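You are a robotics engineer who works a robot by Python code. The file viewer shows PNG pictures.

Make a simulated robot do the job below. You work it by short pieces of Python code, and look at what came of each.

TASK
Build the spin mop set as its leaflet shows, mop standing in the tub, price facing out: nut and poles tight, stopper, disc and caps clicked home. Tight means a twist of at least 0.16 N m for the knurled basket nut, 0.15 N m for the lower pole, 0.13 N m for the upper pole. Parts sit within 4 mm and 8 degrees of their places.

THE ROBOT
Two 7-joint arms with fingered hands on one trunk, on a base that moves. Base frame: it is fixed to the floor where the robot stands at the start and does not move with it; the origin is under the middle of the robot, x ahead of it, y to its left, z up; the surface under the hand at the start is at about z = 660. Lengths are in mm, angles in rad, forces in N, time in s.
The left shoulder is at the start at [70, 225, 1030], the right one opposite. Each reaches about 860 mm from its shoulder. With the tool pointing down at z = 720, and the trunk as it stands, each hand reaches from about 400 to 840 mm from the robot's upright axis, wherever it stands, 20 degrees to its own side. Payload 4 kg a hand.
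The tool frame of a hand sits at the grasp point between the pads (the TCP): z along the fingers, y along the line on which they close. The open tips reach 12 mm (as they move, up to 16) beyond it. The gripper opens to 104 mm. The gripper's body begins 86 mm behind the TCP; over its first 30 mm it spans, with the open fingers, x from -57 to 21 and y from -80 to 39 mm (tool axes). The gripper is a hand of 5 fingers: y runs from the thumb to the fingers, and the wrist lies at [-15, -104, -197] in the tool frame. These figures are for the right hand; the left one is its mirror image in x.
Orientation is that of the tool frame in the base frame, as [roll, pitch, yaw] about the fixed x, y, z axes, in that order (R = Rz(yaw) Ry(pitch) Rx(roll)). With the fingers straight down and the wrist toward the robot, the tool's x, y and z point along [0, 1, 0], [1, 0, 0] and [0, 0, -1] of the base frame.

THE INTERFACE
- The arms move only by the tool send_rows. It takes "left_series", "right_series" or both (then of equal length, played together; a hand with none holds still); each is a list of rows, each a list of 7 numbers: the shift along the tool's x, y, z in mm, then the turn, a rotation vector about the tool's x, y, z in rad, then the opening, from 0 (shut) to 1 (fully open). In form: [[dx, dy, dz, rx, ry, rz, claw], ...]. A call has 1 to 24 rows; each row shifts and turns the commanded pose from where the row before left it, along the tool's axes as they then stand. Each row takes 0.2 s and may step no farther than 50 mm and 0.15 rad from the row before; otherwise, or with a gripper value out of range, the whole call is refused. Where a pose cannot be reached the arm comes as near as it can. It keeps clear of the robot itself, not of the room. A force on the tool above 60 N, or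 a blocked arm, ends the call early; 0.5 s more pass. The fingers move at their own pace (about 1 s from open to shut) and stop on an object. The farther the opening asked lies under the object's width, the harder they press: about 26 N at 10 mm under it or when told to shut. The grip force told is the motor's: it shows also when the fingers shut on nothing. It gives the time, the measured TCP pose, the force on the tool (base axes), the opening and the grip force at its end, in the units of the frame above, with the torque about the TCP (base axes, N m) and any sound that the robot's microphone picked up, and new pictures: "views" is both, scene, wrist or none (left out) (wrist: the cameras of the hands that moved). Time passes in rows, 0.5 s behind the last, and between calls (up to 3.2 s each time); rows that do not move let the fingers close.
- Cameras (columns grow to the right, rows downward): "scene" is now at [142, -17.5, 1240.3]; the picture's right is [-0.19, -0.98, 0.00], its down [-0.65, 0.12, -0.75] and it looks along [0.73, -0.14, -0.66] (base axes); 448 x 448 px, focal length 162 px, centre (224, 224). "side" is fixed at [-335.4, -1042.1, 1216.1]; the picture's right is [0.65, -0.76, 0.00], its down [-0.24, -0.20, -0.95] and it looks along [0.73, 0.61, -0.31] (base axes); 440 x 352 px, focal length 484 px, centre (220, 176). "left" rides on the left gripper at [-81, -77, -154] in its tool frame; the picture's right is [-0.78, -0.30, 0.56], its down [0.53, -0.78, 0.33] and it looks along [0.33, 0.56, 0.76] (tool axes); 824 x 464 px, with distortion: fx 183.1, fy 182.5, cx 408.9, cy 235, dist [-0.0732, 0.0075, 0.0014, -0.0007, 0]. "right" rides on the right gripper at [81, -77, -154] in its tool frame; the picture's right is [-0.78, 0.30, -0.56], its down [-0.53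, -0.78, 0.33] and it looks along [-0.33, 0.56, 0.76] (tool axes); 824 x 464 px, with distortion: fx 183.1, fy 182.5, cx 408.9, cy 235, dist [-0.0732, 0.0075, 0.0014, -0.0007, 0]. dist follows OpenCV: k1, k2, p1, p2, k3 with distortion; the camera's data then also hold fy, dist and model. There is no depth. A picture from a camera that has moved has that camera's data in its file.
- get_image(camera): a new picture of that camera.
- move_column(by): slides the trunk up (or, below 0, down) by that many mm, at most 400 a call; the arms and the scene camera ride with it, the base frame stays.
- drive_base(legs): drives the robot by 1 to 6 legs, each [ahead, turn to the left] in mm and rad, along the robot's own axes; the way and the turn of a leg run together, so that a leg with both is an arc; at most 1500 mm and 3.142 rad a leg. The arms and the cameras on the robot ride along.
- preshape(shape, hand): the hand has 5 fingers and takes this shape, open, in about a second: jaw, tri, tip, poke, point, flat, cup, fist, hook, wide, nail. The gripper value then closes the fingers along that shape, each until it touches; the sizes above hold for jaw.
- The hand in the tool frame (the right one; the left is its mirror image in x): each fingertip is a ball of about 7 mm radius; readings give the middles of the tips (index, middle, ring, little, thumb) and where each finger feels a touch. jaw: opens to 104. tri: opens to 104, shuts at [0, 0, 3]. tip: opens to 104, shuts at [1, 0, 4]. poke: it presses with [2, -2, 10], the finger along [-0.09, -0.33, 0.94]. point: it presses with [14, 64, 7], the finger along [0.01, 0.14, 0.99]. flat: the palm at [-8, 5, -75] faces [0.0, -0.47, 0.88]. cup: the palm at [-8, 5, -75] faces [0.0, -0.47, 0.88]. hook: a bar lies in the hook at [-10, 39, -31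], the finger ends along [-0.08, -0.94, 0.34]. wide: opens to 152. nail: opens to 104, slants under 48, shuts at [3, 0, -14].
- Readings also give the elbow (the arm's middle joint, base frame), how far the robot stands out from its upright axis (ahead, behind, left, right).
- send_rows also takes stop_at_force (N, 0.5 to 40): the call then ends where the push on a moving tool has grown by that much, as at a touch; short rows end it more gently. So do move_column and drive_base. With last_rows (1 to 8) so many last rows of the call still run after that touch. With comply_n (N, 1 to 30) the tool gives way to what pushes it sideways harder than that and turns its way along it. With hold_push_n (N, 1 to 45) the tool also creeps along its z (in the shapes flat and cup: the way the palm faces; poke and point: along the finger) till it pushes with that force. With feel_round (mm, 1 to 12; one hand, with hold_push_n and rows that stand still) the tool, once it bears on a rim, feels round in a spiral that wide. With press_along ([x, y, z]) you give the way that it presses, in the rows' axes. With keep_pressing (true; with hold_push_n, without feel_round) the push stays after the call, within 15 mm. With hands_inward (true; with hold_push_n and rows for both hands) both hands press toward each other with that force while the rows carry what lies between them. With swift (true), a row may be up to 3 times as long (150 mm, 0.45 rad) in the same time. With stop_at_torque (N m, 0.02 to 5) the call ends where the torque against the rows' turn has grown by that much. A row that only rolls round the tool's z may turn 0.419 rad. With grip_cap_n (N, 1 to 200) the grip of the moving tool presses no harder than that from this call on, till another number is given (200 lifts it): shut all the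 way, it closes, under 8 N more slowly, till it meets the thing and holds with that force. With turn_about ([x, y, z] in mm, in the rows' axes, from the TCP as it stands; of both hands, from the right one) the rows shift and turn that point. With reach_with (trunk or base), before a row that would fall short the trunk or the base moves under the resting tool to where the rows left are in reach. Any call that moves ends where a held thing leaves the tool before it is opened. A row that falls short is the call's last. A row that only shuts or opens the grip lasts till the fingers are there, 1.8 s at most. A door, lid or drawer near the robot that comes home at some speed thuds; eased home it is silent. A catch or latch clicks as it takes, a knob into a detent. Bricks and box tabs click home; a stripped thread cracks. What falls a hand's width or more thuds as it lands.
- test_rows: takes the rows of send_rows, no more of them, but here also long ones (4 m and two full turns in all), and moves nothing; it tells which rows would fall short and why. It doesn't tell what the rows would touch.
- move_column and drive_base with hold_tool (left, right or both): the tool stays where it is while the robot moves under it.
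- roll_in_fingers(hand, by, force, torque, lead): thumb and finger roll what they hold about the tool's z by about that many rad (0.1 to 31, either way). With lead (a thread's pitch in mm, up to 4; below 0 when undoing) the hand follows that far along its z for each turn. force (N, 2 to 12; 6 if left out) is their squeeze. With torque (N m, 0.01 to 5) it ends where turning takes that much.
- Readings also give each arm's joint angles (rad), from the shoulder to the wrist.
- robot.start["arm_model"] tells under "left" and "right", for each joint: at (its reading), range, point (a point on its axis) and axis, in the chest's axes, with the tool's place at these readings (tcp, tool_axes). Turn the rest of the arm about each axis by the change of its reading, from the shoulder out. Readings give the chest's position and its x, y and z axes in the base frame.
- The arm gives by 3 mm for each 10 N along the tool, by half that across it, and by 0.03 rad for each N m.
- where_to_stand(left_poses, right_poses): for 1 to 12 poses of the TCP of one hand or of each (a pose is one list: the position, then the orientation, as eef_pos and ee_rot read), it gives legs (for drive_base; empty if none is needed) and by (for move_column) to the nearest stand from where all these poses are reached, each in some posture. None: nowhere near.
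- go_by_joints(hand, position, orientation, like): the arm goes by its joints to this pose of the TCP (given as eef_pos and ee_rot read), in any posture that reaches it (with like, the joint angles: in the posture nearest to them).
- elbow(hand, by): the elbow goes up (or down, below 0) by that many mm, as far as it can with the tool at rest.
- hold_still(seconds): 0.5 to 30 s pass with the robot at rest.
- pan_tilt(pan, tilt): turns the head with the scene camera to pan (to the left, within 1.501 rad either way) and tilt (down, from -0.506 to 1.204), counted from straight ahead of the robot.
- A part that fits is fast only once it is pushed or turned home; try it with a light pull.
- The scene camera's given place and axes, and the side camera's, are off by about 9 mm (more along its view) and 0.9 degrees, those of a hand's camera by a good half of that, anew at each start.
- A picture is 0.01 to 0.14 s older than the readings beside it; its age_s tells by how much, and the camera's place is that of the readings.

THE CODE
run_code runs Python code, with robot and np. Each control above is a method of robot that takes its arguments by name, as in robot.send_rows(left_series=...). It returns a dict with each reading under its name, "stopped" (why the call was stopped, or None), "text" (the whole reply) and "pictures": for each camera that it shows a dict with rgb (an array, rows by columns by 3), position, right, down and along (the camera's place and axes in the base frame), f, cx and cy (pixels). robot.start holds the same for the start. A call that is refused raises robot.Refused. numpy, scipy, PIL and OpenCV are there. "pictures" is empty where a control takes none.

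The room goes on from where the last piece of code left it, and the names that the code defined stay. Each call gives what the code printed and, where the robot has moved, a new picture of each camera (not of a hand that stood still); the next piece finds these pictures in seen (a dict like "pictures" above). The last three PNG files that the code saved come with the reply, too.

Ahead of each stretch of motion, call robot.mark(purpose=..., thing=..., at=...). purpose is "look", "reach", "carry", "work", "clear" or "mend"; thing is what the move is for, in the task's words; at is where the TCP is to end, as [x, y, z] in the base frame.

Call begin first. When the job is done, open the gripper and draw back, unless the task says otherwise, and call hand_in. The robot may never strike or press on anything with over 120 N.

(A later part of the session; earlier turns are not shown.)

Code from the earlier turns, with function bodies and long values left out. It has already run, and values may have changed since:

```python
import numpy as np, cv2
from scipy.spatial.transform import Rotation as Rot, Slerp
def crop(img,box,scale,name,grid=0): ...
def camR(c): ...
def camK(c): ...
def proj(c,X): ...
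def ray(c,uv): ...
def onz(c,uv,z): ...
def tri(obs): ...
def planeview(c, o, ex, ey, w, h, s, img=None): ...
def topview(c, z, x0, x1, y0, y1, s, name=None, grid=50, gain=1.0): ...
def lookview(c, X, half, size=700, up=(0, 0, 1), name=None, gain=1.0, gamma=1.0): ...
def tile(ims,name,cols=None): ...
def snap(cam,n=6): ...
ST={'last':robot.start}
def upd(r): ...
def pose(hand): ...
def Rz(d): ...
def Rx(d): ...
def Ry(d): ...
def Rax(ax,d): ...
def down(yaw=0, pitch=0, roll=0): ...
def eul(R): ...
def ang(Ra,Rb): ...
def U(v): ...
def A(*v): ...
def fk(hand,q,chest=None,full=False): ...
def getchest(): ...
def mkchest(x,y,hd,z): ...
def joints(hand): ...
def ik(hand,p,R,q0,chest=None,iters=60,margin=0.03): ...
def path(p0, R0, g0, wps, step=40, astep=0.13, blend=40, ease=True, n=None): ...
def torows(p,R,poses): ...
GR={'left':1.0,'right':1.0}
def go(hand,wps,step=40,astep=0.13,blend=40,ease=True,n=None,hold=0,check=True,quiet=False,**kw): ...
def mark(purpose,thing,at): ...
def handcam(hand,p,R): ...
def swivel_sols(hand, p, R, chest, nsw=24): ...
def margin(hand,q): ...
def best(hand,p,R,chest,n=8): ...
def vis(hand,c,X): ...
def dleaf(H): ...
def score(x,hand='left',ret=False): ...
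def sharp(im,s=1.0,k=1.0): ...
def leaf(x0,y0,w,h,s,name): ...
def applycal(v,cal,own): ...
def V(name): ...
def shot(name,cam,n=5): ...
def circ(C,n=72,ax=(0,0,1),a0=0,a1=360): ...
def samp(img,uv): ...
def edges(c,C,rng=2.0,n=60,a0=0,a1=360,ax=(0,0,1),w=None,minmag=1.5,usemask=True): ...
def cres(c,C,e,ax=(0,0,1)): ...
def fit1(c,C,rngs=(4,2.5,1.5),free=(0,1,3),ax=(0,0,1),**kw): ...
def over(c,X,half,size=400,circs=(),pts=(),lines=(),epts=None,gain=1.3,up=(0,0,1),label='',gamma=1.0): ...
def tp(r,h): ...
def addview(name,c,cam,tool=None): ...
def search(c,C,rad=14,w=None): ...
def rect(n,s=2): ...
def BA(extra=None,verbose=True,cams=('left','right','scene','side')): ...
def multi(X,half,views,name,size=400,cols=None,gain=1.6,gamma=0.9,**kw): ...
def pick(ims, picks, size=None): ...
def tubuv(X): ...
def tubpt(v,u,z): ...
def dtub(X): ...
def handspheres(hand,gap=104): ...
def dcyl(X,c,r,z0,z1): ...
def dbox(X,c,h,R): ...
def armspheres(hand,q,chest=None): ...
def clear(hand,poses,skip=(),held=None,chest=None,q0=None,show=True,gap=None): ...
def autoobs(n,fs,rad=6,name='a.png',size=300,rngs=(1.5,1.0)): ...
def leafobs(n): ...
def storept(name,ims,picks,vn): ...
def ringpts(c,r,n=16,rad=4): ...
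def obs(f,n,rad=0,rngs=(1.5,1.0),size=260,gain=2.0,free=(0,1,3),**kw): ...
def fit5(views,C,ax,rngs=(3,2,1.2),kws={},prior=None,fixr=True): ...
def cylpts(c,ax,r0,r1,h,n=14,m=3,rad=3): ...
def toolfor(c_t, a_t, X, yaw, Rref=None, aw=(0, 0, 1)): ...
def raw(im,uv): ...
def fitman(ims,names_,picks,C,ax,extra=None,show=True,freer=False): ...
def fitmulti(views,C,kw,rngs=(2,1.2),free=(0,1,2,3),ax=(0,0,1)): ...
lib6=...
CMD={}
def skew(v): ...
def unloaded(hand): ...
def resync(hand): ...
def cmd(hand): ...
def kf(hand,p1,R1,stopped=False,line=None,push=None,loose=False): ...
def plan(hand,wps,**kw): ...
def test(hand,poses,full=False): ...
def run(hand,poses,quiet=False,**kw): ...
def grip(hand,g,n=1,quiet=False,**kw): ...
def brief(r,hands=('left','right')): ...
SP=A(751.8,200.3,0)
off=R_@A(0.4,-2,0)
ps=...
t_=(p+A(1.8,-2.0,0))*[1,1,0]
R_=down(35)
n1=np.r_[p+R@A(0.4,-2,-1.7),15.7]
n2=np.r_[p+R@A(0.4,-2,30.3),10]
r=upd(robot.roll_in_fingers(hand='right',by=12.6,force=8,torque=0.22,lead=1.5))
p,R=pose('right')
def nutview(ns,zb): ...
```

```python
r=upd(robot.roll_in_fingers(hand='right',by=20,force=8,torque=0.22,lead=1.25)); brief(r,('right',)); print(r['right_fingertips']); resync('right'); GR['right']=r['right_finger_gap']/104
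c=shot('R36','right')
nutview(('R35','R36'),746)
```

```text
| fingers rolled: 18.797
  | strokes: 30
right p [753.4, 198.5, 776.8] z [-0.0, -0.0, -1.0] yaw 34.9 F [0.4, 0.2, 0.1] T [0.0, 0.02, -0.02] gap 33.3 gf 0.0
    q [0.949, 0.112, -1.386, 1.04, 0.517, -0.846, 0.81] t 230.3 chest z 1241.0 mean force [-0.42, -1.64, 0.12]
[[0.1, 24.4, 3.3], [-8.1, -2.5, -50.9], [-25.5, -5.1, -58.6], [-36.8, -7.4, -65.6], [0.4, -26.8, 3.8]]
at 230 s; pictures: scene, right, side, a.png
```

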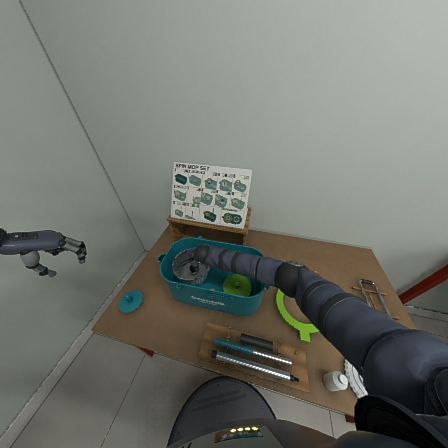

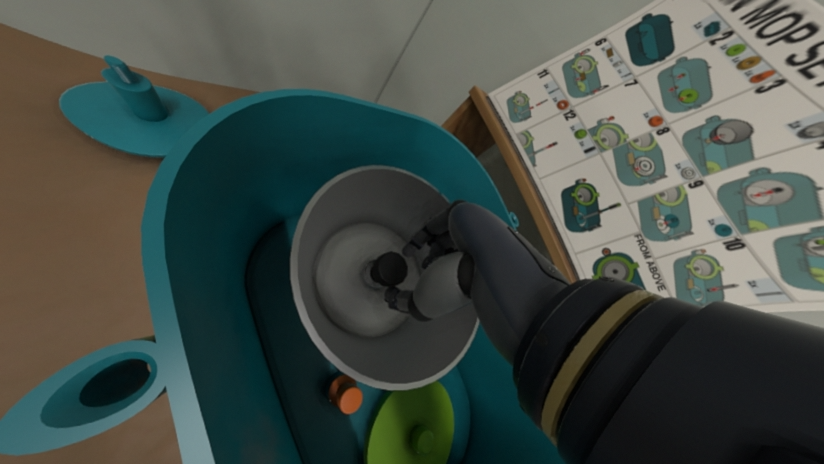

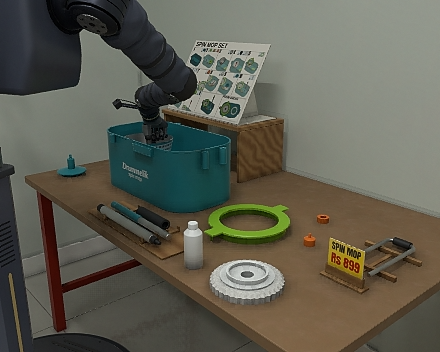

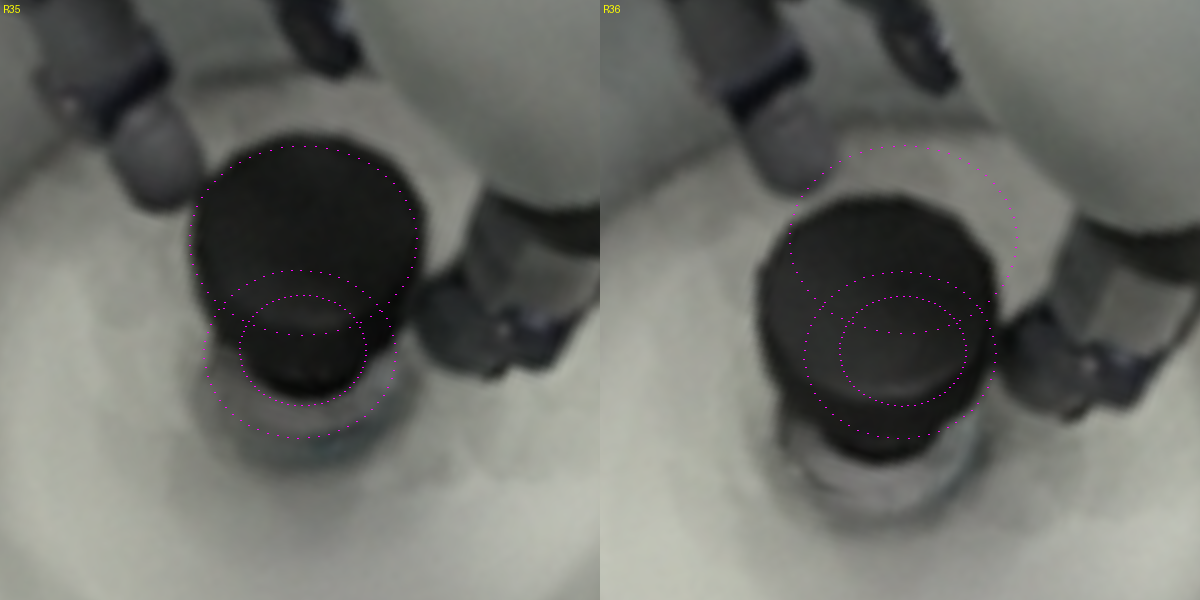

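```python
shot('L36','left'); shot('S36','scene'); shot('D36','side')
Cn,En=fitmulti(['R36','L36','S36'],A(743,205,815,83.2),dict(w=(1,1,1),minmag=15),rngs=(3,2,1.2))
Cp,Ep=fitmulti(['R36','L36','S36'],A(714,-14,680,70.5),dict(w=(0,-1,1),minmag=10),rngs=(3,2,1.2),free=(0,1))
Cp0,Ep0=fitmulti(['R30','L30','S30'],A(714,-17,680,70.5),dict(w=(0,-1,1),minmag=10),rngs=(3,2,1.2),free=(0,1))
c=V('R36')
for z in (776,779,782): print(fit1(c,A(743,205,z,16),rngs=(3,1.5),free=(0,1),w=(1,1,1),a0=-110,a1=90,usemask=False)[0])
tile([over(V('R36'),A(743,205,760),45,600,circs=[A(743,205,778,15.7),A(743,205,746,10),A(743,205,744,15.3)],gain=2.2),over(V('L36'),A(743,205,760),45,600,circs=[A(743,205,778,15.7),A(743,205,746,10),A(743,205,744,15.3)],gain=2.2)],'a.png')
```

```text
[740.74 205.95 817.69  83.  ] {'R36': (44, 0.1), 'L36': (37, 0.88), 'S36': (35, 0.29)}
[712.42 -14.7  680.    70.5 ] {'R36': (26, 0.15), 'L36': (23, 0.21), 'S36': (43, 0.5)}
[714.61 -19.01 680.    70.5 ] {'R30': (41, 0.1), 'L30': (20, 0.3), 'S30': (43, 0.4)}
[744.49 204.81 776.    16.  ]
[742.25 205.19 779.    16.  ]
[740.02 205.58 782.    16.  ]
at 230 s; pictures: a.png
```

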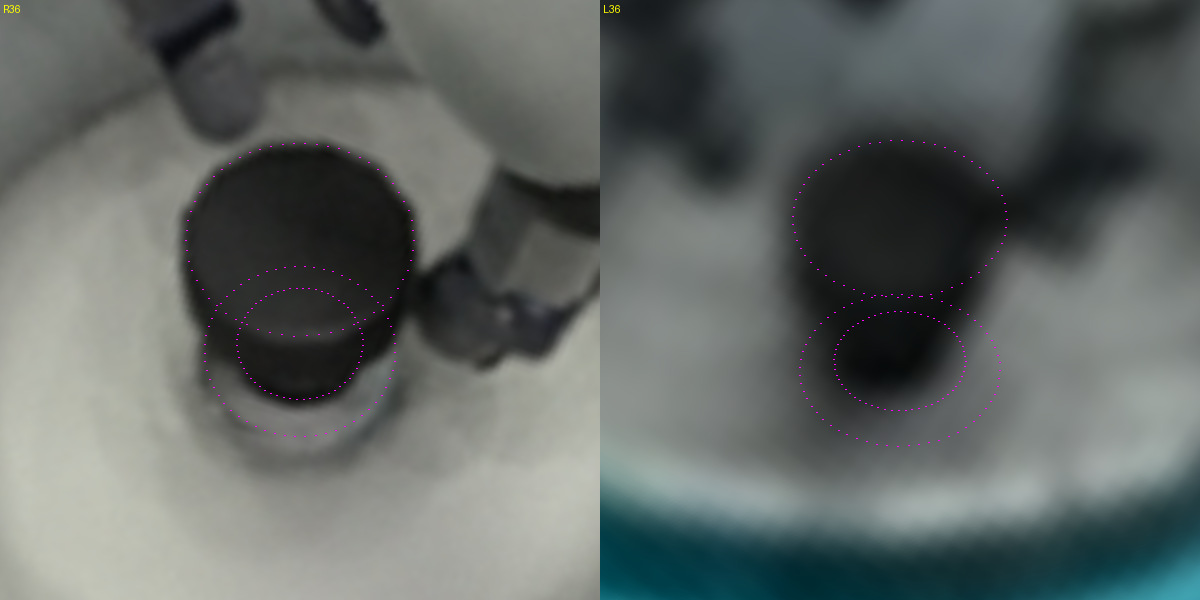

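```python
R_=down(35); NC=A(742.6,205.3,0); t_=NC-R_@A(0.3,-1.2,0)+A(0,0,775.7)
mark('mend','basket nut',t_)
r=go('right',[(t_,R_,0.38)],step=5,hold=1)
c=shot('R37','right'); p,R=pose('right')
D,e,rms=fit1(c,A(742.6,205.3,778.5,16),rngs=(2,1.2),free=(0,1),w=(1,1,1),a0=-110,a1=90,usemask=False); print(D,rms,len(e),R.T@(D[:3]-p),r['right_fingertips'])
over(c,D[:3],45,500,circs=[D],gain=2.2).save('a.png')
```

```text
| right joints allow a turn about the tool's z of: [1.047, -1.047]
right p [743.6, 206.9, 773.9] z [-0.0, -0.0, -1.0] yaw 34.9 F [0.1, 0.0, -0.6] T [0.04, -0.01, -0.01] gap 36.4 gf 0.0
    q [0.937, 0.099, -1.388, 1.056, 0.489, -0.864, 0.838] t 231.5 chest z 1241.0
    cmd [743.66 206.48 774.56]
[741.78 206.39 778.5   16.  ] 0.16503025019348455 56 [ 0.62 -1.78 -4.6 ] [[-0.3, 26.3, 4.1], [-9.8, -3.4, -46.8], [-24.4, -7.6, -55.8], [-35.9, -8.0, -61.5], [-0.2, -28.1, 3.1]]
at 232 s; pictures: scene, right, side, a.png
```

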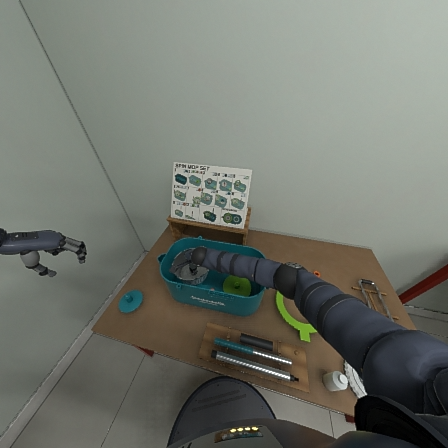

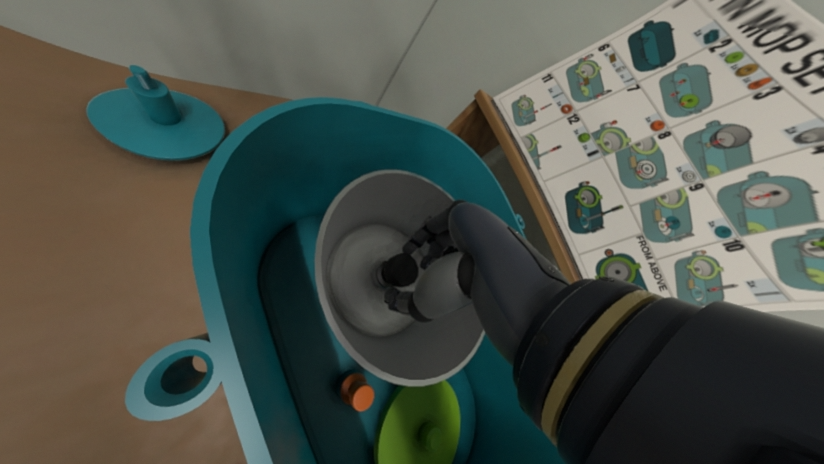

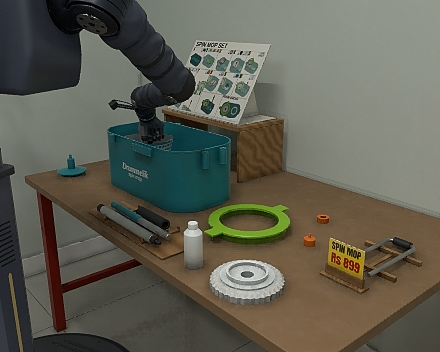

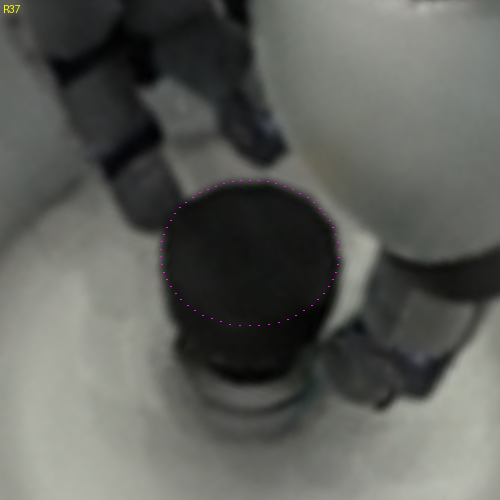

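```python
mark('work','basket nut',cmd('right')[0]-A(0,0,2))
def roll(hand,**kw):
    r=upd(robot.roll_in_fingers(hand=hand,**kw)); brief(r,(hand,)); print(r[hand+'_fingertips']); resync(hand); GR[hand]=min(1,r[hand+'_finger_gap']/104+0.02); return r
r=roll('right',by=9.5,force=8,torque=0.22,lead=1.0)
c=shot('R38','right'); p,R=pose('right')
D,e,rms=fit1(c,A(742,206,777,16),rngs=(3,1.2),free=(0,1),w=(1,1,1),a0=-110,a1=90,usemask=False); print(D,rms,len(e),R.T@(D[:3]-p))
tile([over(V(n),A(742,206,760),45,500,circs=[D,A(*D[:2],744,15.3)],gain=2.2) for n in ('R37','R38')],'a.png')
```

```text
| fingers rolled: 9.46
  | strokes: 17
right p [742.5, 206.7, 773.1] z [-0.0, -0.0, -1.0] yaw 34.9 F [0.9, -0.2, -0.1] T [-0.01, -0.03, -0.02] gap 31.9 gf 0.1
    q [0.935, 0.098, -1.388, 1.049, 0.489, -0.859, 0.836] t 267.9 chest z 1241.0 mean force [-0.7, -0.45, 0.06]
[[8.8, 24.6, 3.2], [-8.2, -2.8, -51.3], [-24.9, -6.0, -58.9], [-36.0, -8.4, -64.9], [-7.3, -24.7, 3.6]]
[750.33 204.17 777.    16.  ] 0.19738411186989913 11 [-6.55  4.97 -3.9 ]
at 268 s; pictures: scene, right, side, a.png
```

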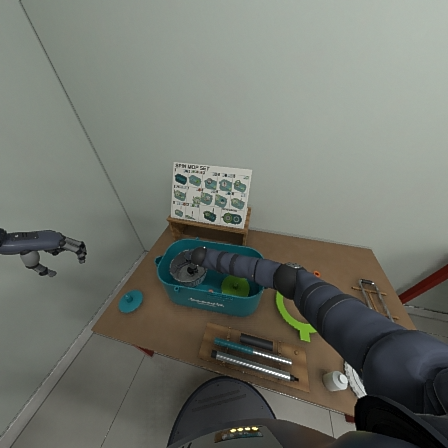

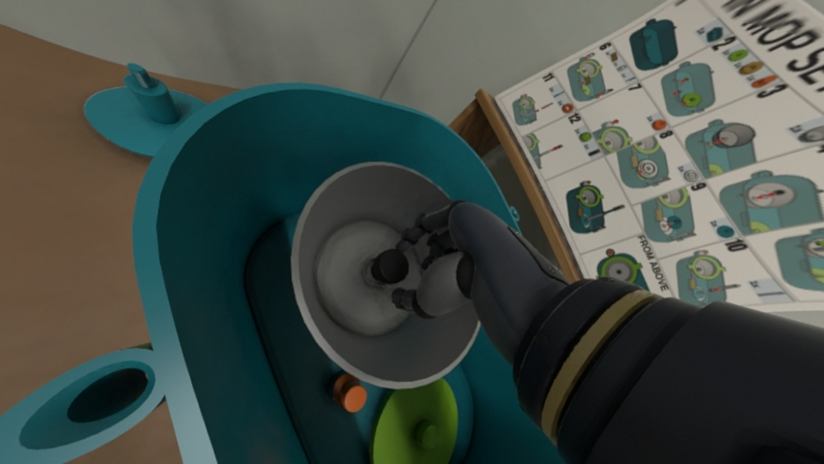

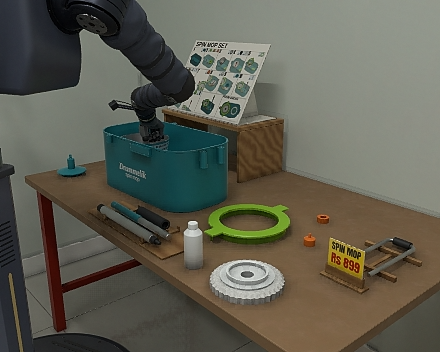

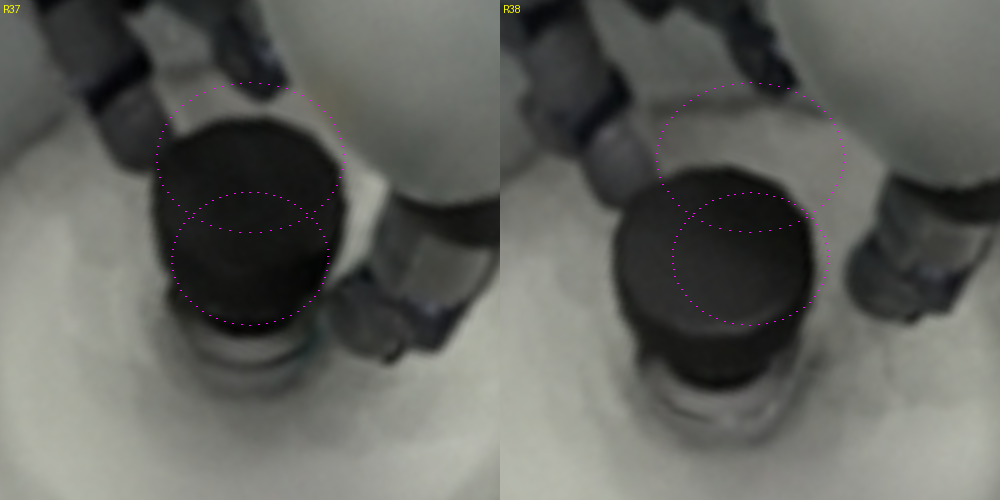

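```python
shot('L38','left'); shot('S38','scene'); shot('D38','side')
Cn,En=fitmulti(['R38','L38','S38'],A(732,213,816,83.2),dict(w=(1,1,1),minmag=15),rngs=(3,2,1.2))
Cp,Ep=fitmulti(['R38','L38','S38'],A(711,-9,680,70.5),dict(w=(0,-1,1),minmag=10),rngs=(3,2,1.2),free=(0,1))
c=V('R38')
for z in (774,777,780): print(fit1(c,A(732,213,z,16),rngs=(2,1.2),free=(0,1),w=(1,1,1),a0=-110,a1=90,usemask=False)[0])
X=A(733,212.8,0)
tile([over(V('R38'),X+A(0,0,760),35,800,circs=[A(*X[:2],777,15.7),A(*X[:2],745,10),A(*X[:2],744,15.3)],gain=2.6),over(V('L38'),X+A(0,0,760),35,800,circs=[A(*X[:2],777,15.7),A(*X[:2],745,10),A(*X[:2],744,15.3)],gain=2.2)],'a.png')
```

```text
[730.69 214.23 817.71  82.57] {'R38': (44, 0.1), 'L38': (40, 0.34), 'S38': (33, 0.28)}
[708.59  -6.79 680.    70.5 ] {'R38': (26, 0.13), 'L38': (22, 0.09), 'S38': (35, 0.49)}
[735.68 213.02 774.    16.  ]
[733.66 213.9  777.    16.  ]
[731.35 214.2  780.    16.  ]
at 268 s; pictures: a.png
```

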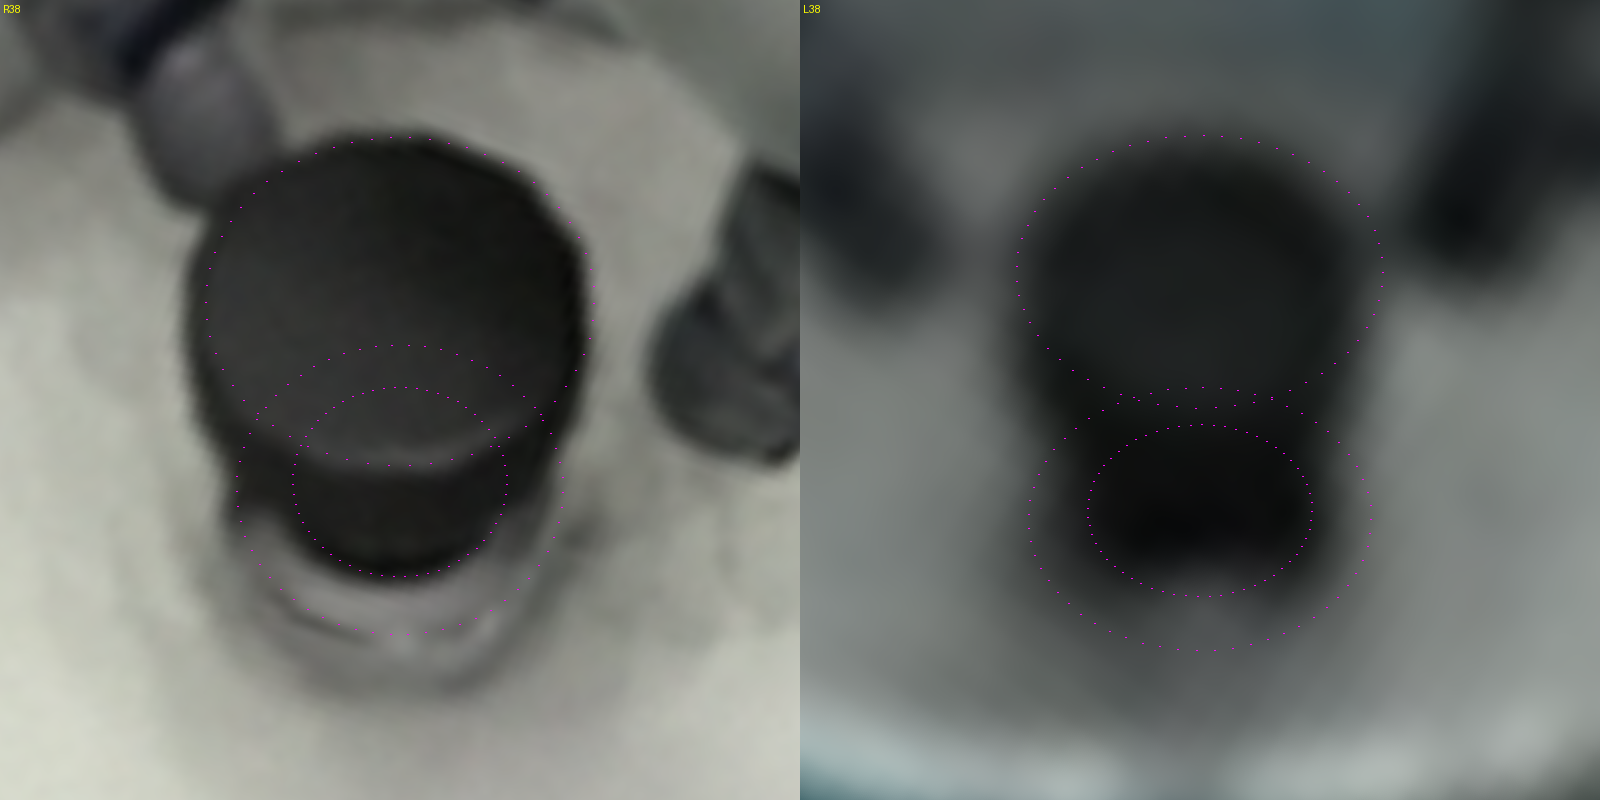

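```python
NC=A(732.8,213.8,0)
def turnposes(hand,c_t,dang,step,lead=0,g=0):
    # turn about the vertical through tool point c_t; dang>0 clockwise from above (deg)
    p,R=cmd(hand); X=p+R@np.array(c_t,float); n=int(np.ceil(abs(np.radians(dang))/step)); out=[]
    for i in range(1,n+1):
        a=dang*i/n; Ri=Rz(-a)@R; out.append((X-Ri@np.array(c_t,float)-A(0,0,lead*a/360),Ri,g))
    return out
ct=A(0,0,0)
ps=plan('right',[(NC+A(0,0,800),down(70),0.5)],step=12,astep=0.15); print(test('right',ps+path(ps[-1][0],ps[-1][1],0.5,[(NC+A(0,0,775),down(85),0.42),(NC+A(0,0,775),down(-15),0)])))
mark('mend','basket nut',NC+A(0,0,774.5))
run('right',ps,quiet=True)
r=upd(robot.preshape(shape='tri',hand='right')); GR['right']=1.0
r=go('right',[(NC+A(0,0,774.5),down(85),0.42)],step=7,astep=0.1,hold=1)
c=shot('R39','right'); p,R=pose('right')
X=tri([(V('R39'),proj(V('R39'),NC+A(0,0,777))[0]),(V('R38'),proj(V('R38'),NC+A(0,0,777))[0])])
over(c,NC+A(0,0,770),40,600,circs=[A(*NC[:2],777,15.8),A(*NC[:2],745,10),A(*NC[:2],744,15.3)],gain=2.4).save('a.png')
```

```text
every row is in reach
  | right joints allow a turn about the tool's z of: [0.175, -0.175]
right p [734.8, 214.0, 775.3] z [-0.002, -0.0, -1.0] yaw 85.2 F [0.1, 0.6, -0.3] T [-0.01, 0.0, 0.0] gap 44.3 gf 0.1
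    q [1.007, 0.047, -1.342, 0.735, 1.504, -0.761, -0.777] t 272.1 chest z 1243.1
    cmd [733.58 213.88 774.82]
at 272 s; pictures: scene, right, side, a.png
```

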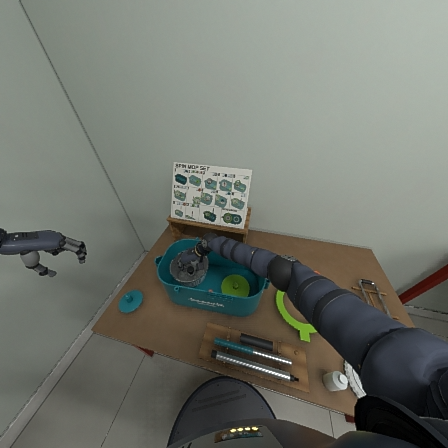

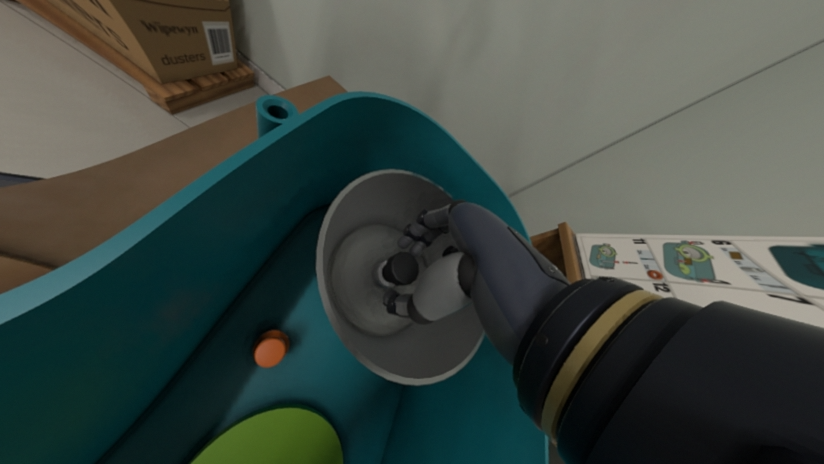

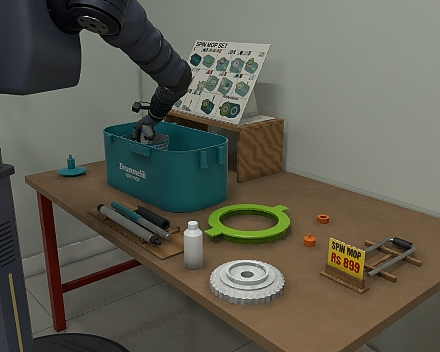

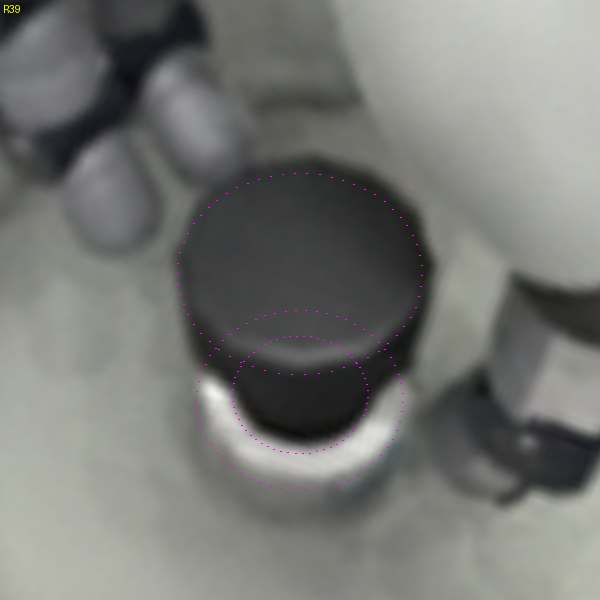

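```python
mark('work','basket nut',cmd('right')[0])
ps=turnposes('right',ct,100,0.11,lead=1.25); t_=test('right',ps); print(t_)
r=grip('right',0.0,grip_cap_n=16)
if t_.startswith('every'):
    r=run('right',turnposes('right',ct,100,0.11,lead=1.25),stop_at_torque=0.12)
    shot('R40','right'); shot('L40','left')
    tile([over(V(n),NC+A(0,0,770),40,500,circs=[A(734,214,777,15.8),A(734,214,745,10)],gain=2.4) for n in ('R40','L40')],'a.png')
```

```text
every row is in reach
  | right joints allow a turn about the tool's z of: [0.175, -0.175]
right p [735.3, 213.7, 775.1] z [-0.002, 0.002, -1.0] yaw 85.1 F [0.0, 0.5, -0.4] T [0.05, 0.02, -0.01] gap 27.0 gf 16.0
    q [1.007, 0.049, -1.342, 0.735, 1.504, -0.759, -0.777] t 273.6 chest z 1243.1 mean force [0.0, 0.02, 0.24] touch [[6.6, 14.8, 4.6], [-5.6, 16.0, 3.1], None, None, [0.6, -16.3, 3.3]]
    cmd [734.09 213.83 774.9 ]
  | right joints allow a turn about the tool's z of: [0.0, -0.349]
  | stopped in row 4 (right hand): the torque grew by the amount asked; the commanded pose is now the measured one
right p [732.9, 214.1, 775.2] z [-0.005, 0.005, -1.0] yaw 75.4 F [-0.5, 0.2, 0.4] T [0.04, -0.01, 0.12] gap 25.6 gf 15.9
    q [1.007, 0.099, -1.414, 0.864, 1.339, -0.668, -0.417] t 274.7 chest z 1243.3 touch [[7.0, 16.8, 4.5], [-6.1, 15.6, 4.1], None, None, [-1.5, -15.9, 4.8]]
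    cmd [732.9 214.1 775.2]
at 275 s; pictures: scene, right, side, a.png
```

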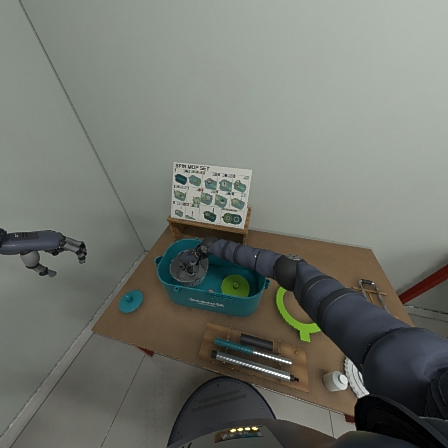

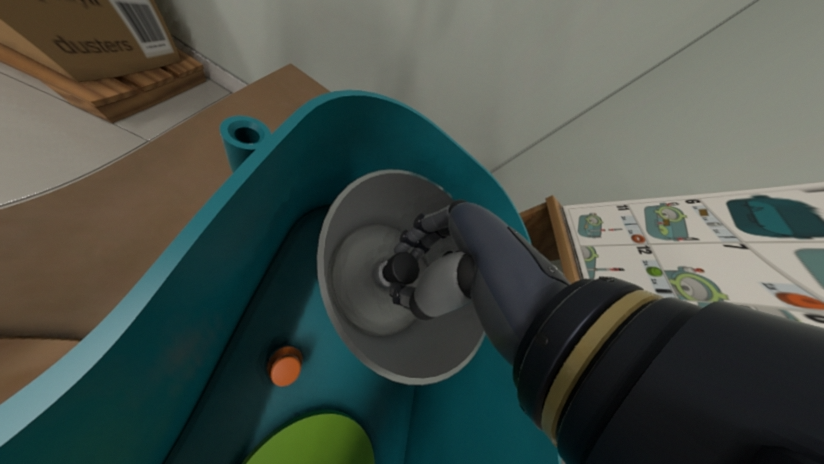

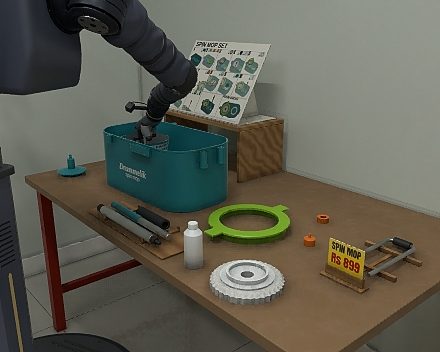

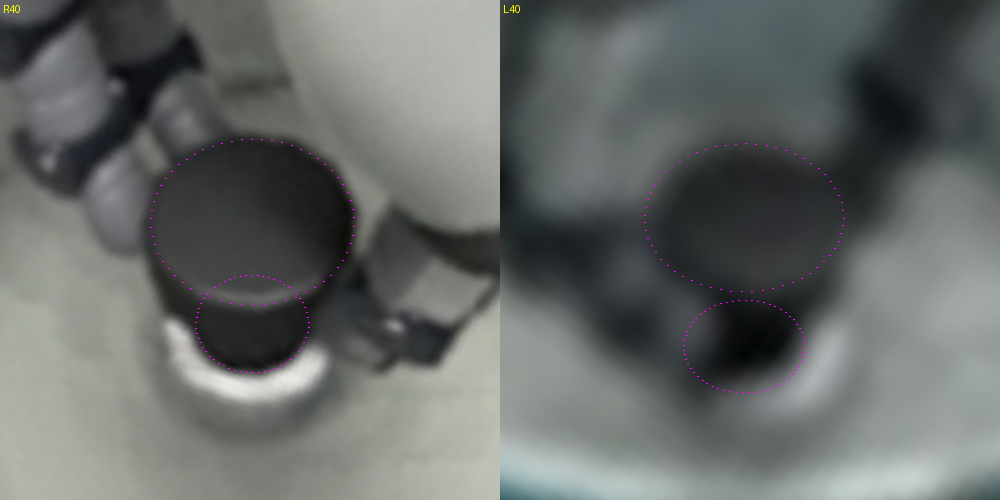

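```python
r=run('right',turnposes('right',ct,45,0.04,lead=1.25),stop_at_torque=0.11,grip_cap_n=26)
rs=[upd(robot.hold_still(seconds=0.5))]; print([x['right_wrist_torque'] for x in rs])
```

```text
| right joints allow a turn about the tool's z of: [0.0, -0.524]
  | stopped in row 3 (right hand): the torque grew by the amount asked; the commanded pose is now the measured one
right p [733.3, 214.2, 775.5] z [-0.005, 0.004, -1.0] yaw 72.5 F [2.4, -1.0, 0.7] T [0.03, -0.01, 0.2] gap 22.2 gf 25.7
    q [1.009, 0.108, -1.428, 0.892, 1.278, -0.653, -0.309] t 275.8 chest z 1243.3 touch [[6.8, 16.5, 4.6], [-6.8, 15.9, 3.7], None, None, [-1.1, -16.2, 2.9]]
    cmd [732.7  214.45 775.19]
[[0.04, -0.02, 0.23]]
at 276 s; pictures: scene, right, side
```

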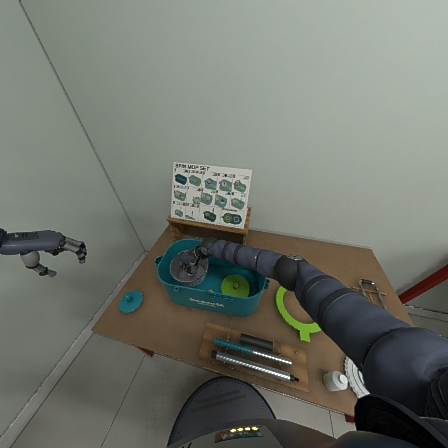

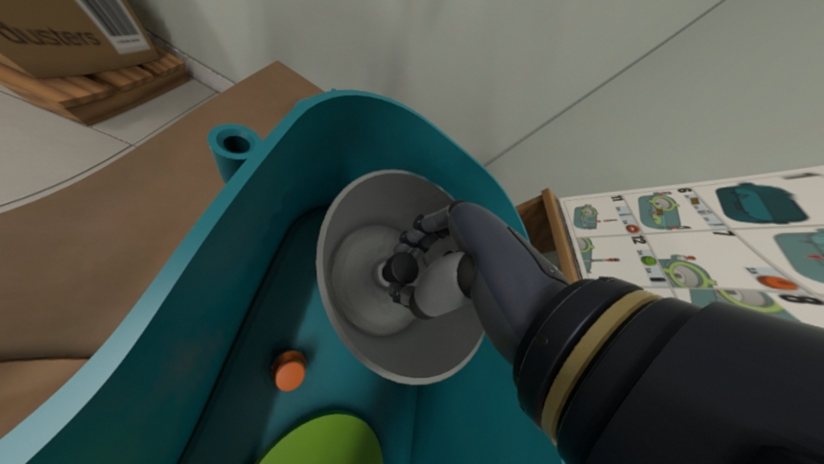

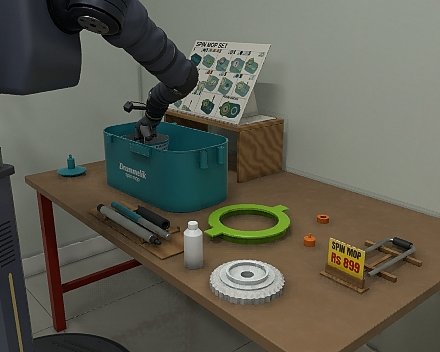

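```python
r=run('right',turnposes('right',ct,2.0,0.02)+[turnposes('right',ct,2.0,0.02)[-1]]*2)
print([upd(robot.hold_still(seconds=0.5))['right_wrist_torque'] for i in range(1)])
Ir=[topview(V('R31'),684,480,820,-460,-160,2.6,None,50,gain=1.1),topview(V('R32'),684,480,820,-460,-160,2.6,None,50,gain=1.1)]
tile(Ir,'a.png')
tile([over(V('D0'),A(515,-288,675),40,500,gain=1.2),over(V('L3'),A(515,-288,675),40,500,gain=1.6),over(V('D0'),A(780,-328,675),40,500,gain=1.2),over(V('R19'),A(780,-328,675),40,500,gain=1.6),over(V('L4'),A(647,-307,675),150,500,gain=1.6),over(V('D0'),A(647,-307,675),150,500,gain=1.2)],'b.png',3)
```

```text
| right joints allow a turn about the tool's z of: [0.0, -0.524]
right p [733.2, 214.1, 775.6] z [-0.001, 0.007, -1.0] yaw 70.9 F [3.1, -0.3, 0.5] T [0.02, -0.01, 0.29] gap 22.0 gf 25.8
    q [1.007, 0.117, -1.438, 0.916, 1.229, -0.642, -0.232] t 277.2 chest z 1243.2 mean force [2.93, 0.56, 0.2] touch [[7.1, 16.4, 4.1], [-6.8, 16.5, 4.0], None, None, [-2.0, -16.3, 3.3]]
    cmd [732.57 214.25 775.32]
[[0.0, -0.03, 0.27]]
at 278 s; pictures: scene, side, a.png, b.png
```

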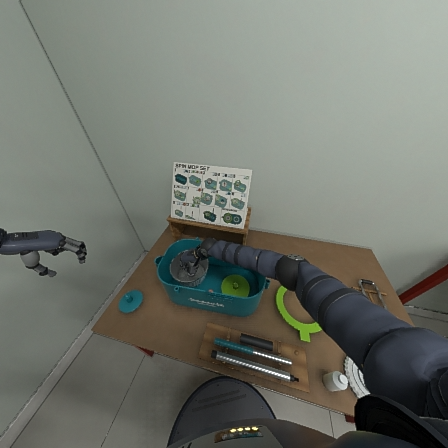

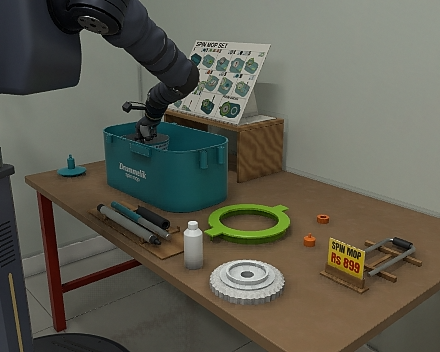

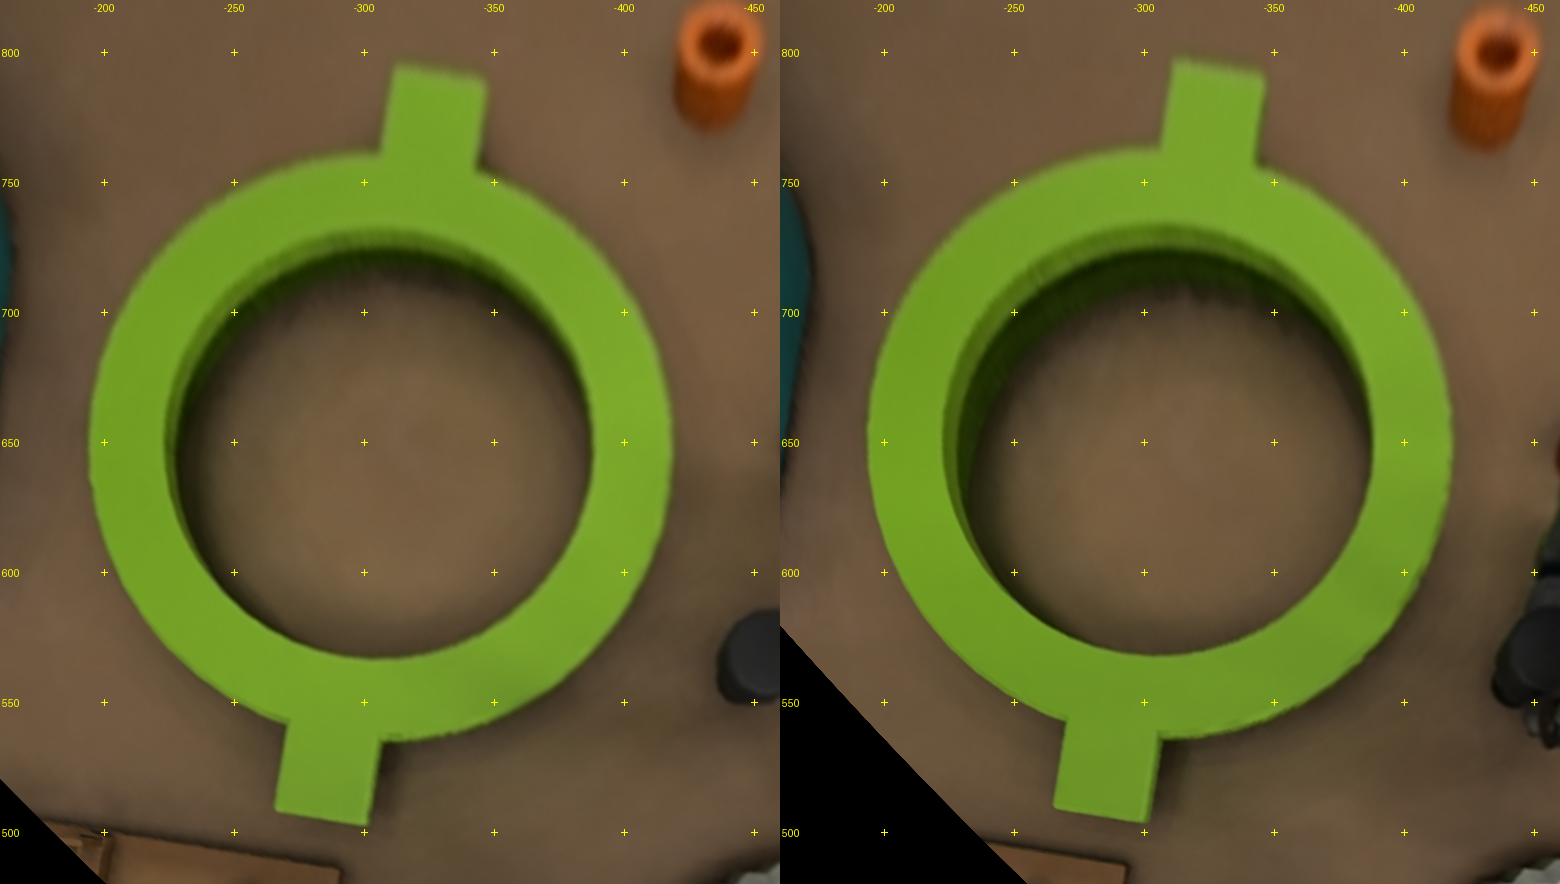

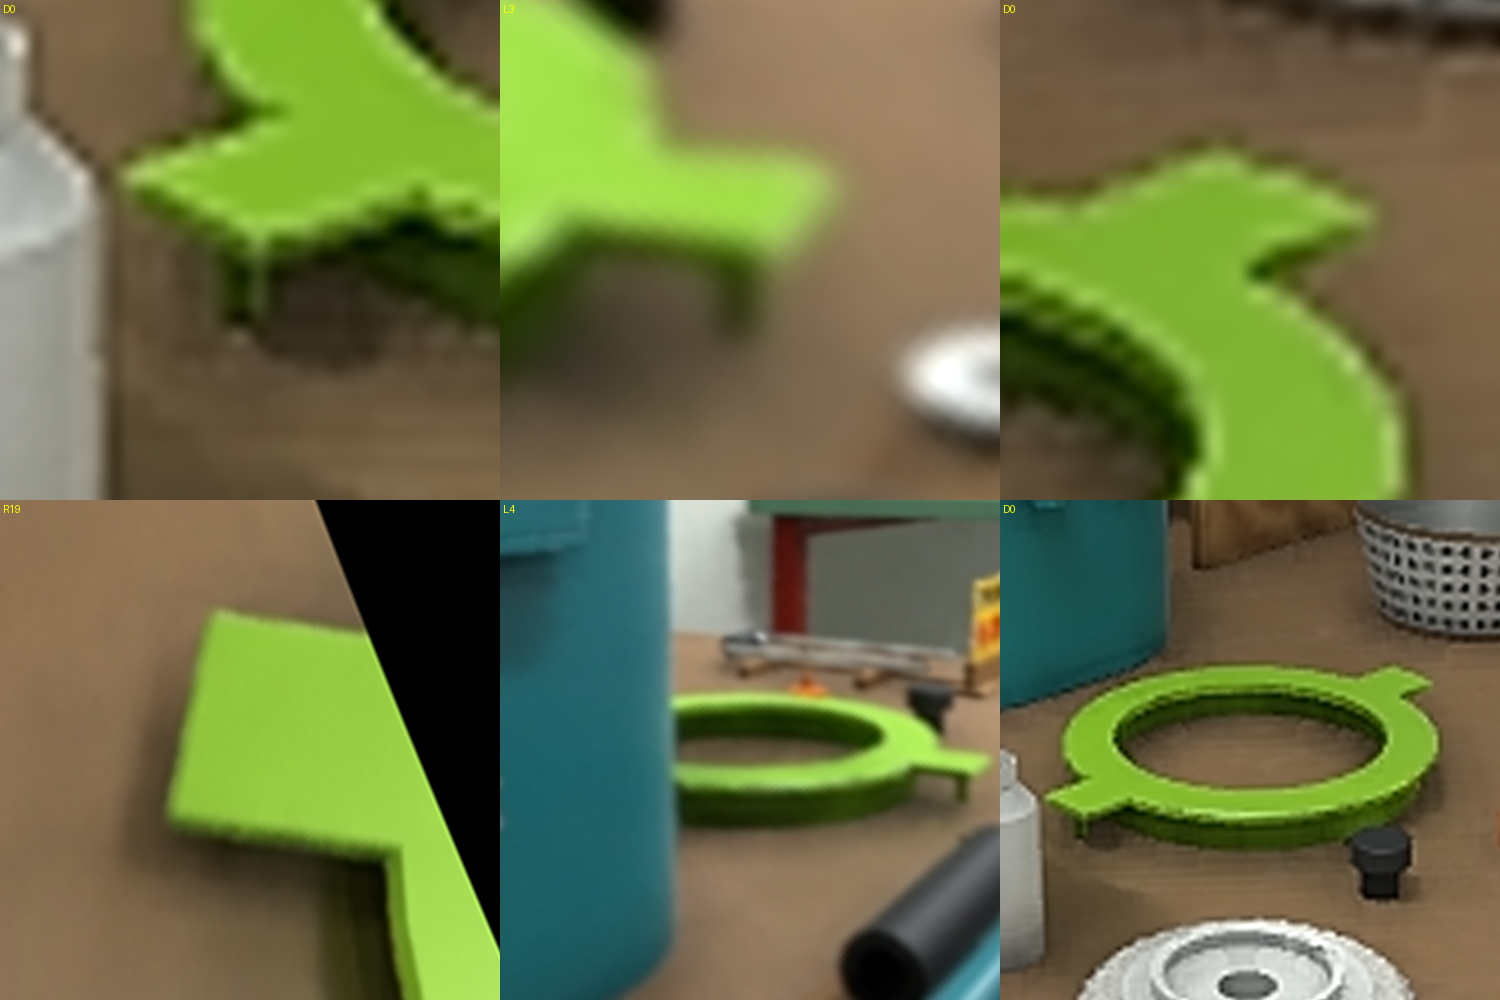

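```python
mark('clear','basket nut',[715,185,930])
p,R=cmd('right')
r=run('right',[(p,Rz(2)@R,0.42)]*2,grip_cap_n=200,quiet=True)
r=go('right',[(p+A(0,0,95),down(65),0.45),(A(700,165,935),down(50),0.5)],step=38)
shot('R41','right'); shot('L41','left'); shot('S41','scene'); shot('D41','side')
tile([topview(V(n),849,560,920,-200,400,2.0,None,50,gain=1.6) for n in ('R41','S41')],'a.png',1)
```

```text
| right joints allow a turn about the tool's z of: [2.443, -1.92]
right p [701.7, 163.9, 936.0] z [0.001, 0.001, -1.0] yaw 50.0 F [-0.6, -0.6, 0.8] T [0.02, 0.0, -0.03] gap 50.4 gf 0.0
    q [1.173, 0.401, -1.381, 1.646, 0.82, -1.096, 0.677] t 280.4 chest z 1242.1
    cmd [700.23 164.79 935.11]
at 280 s; pictures: scene, right, side, a.png
```

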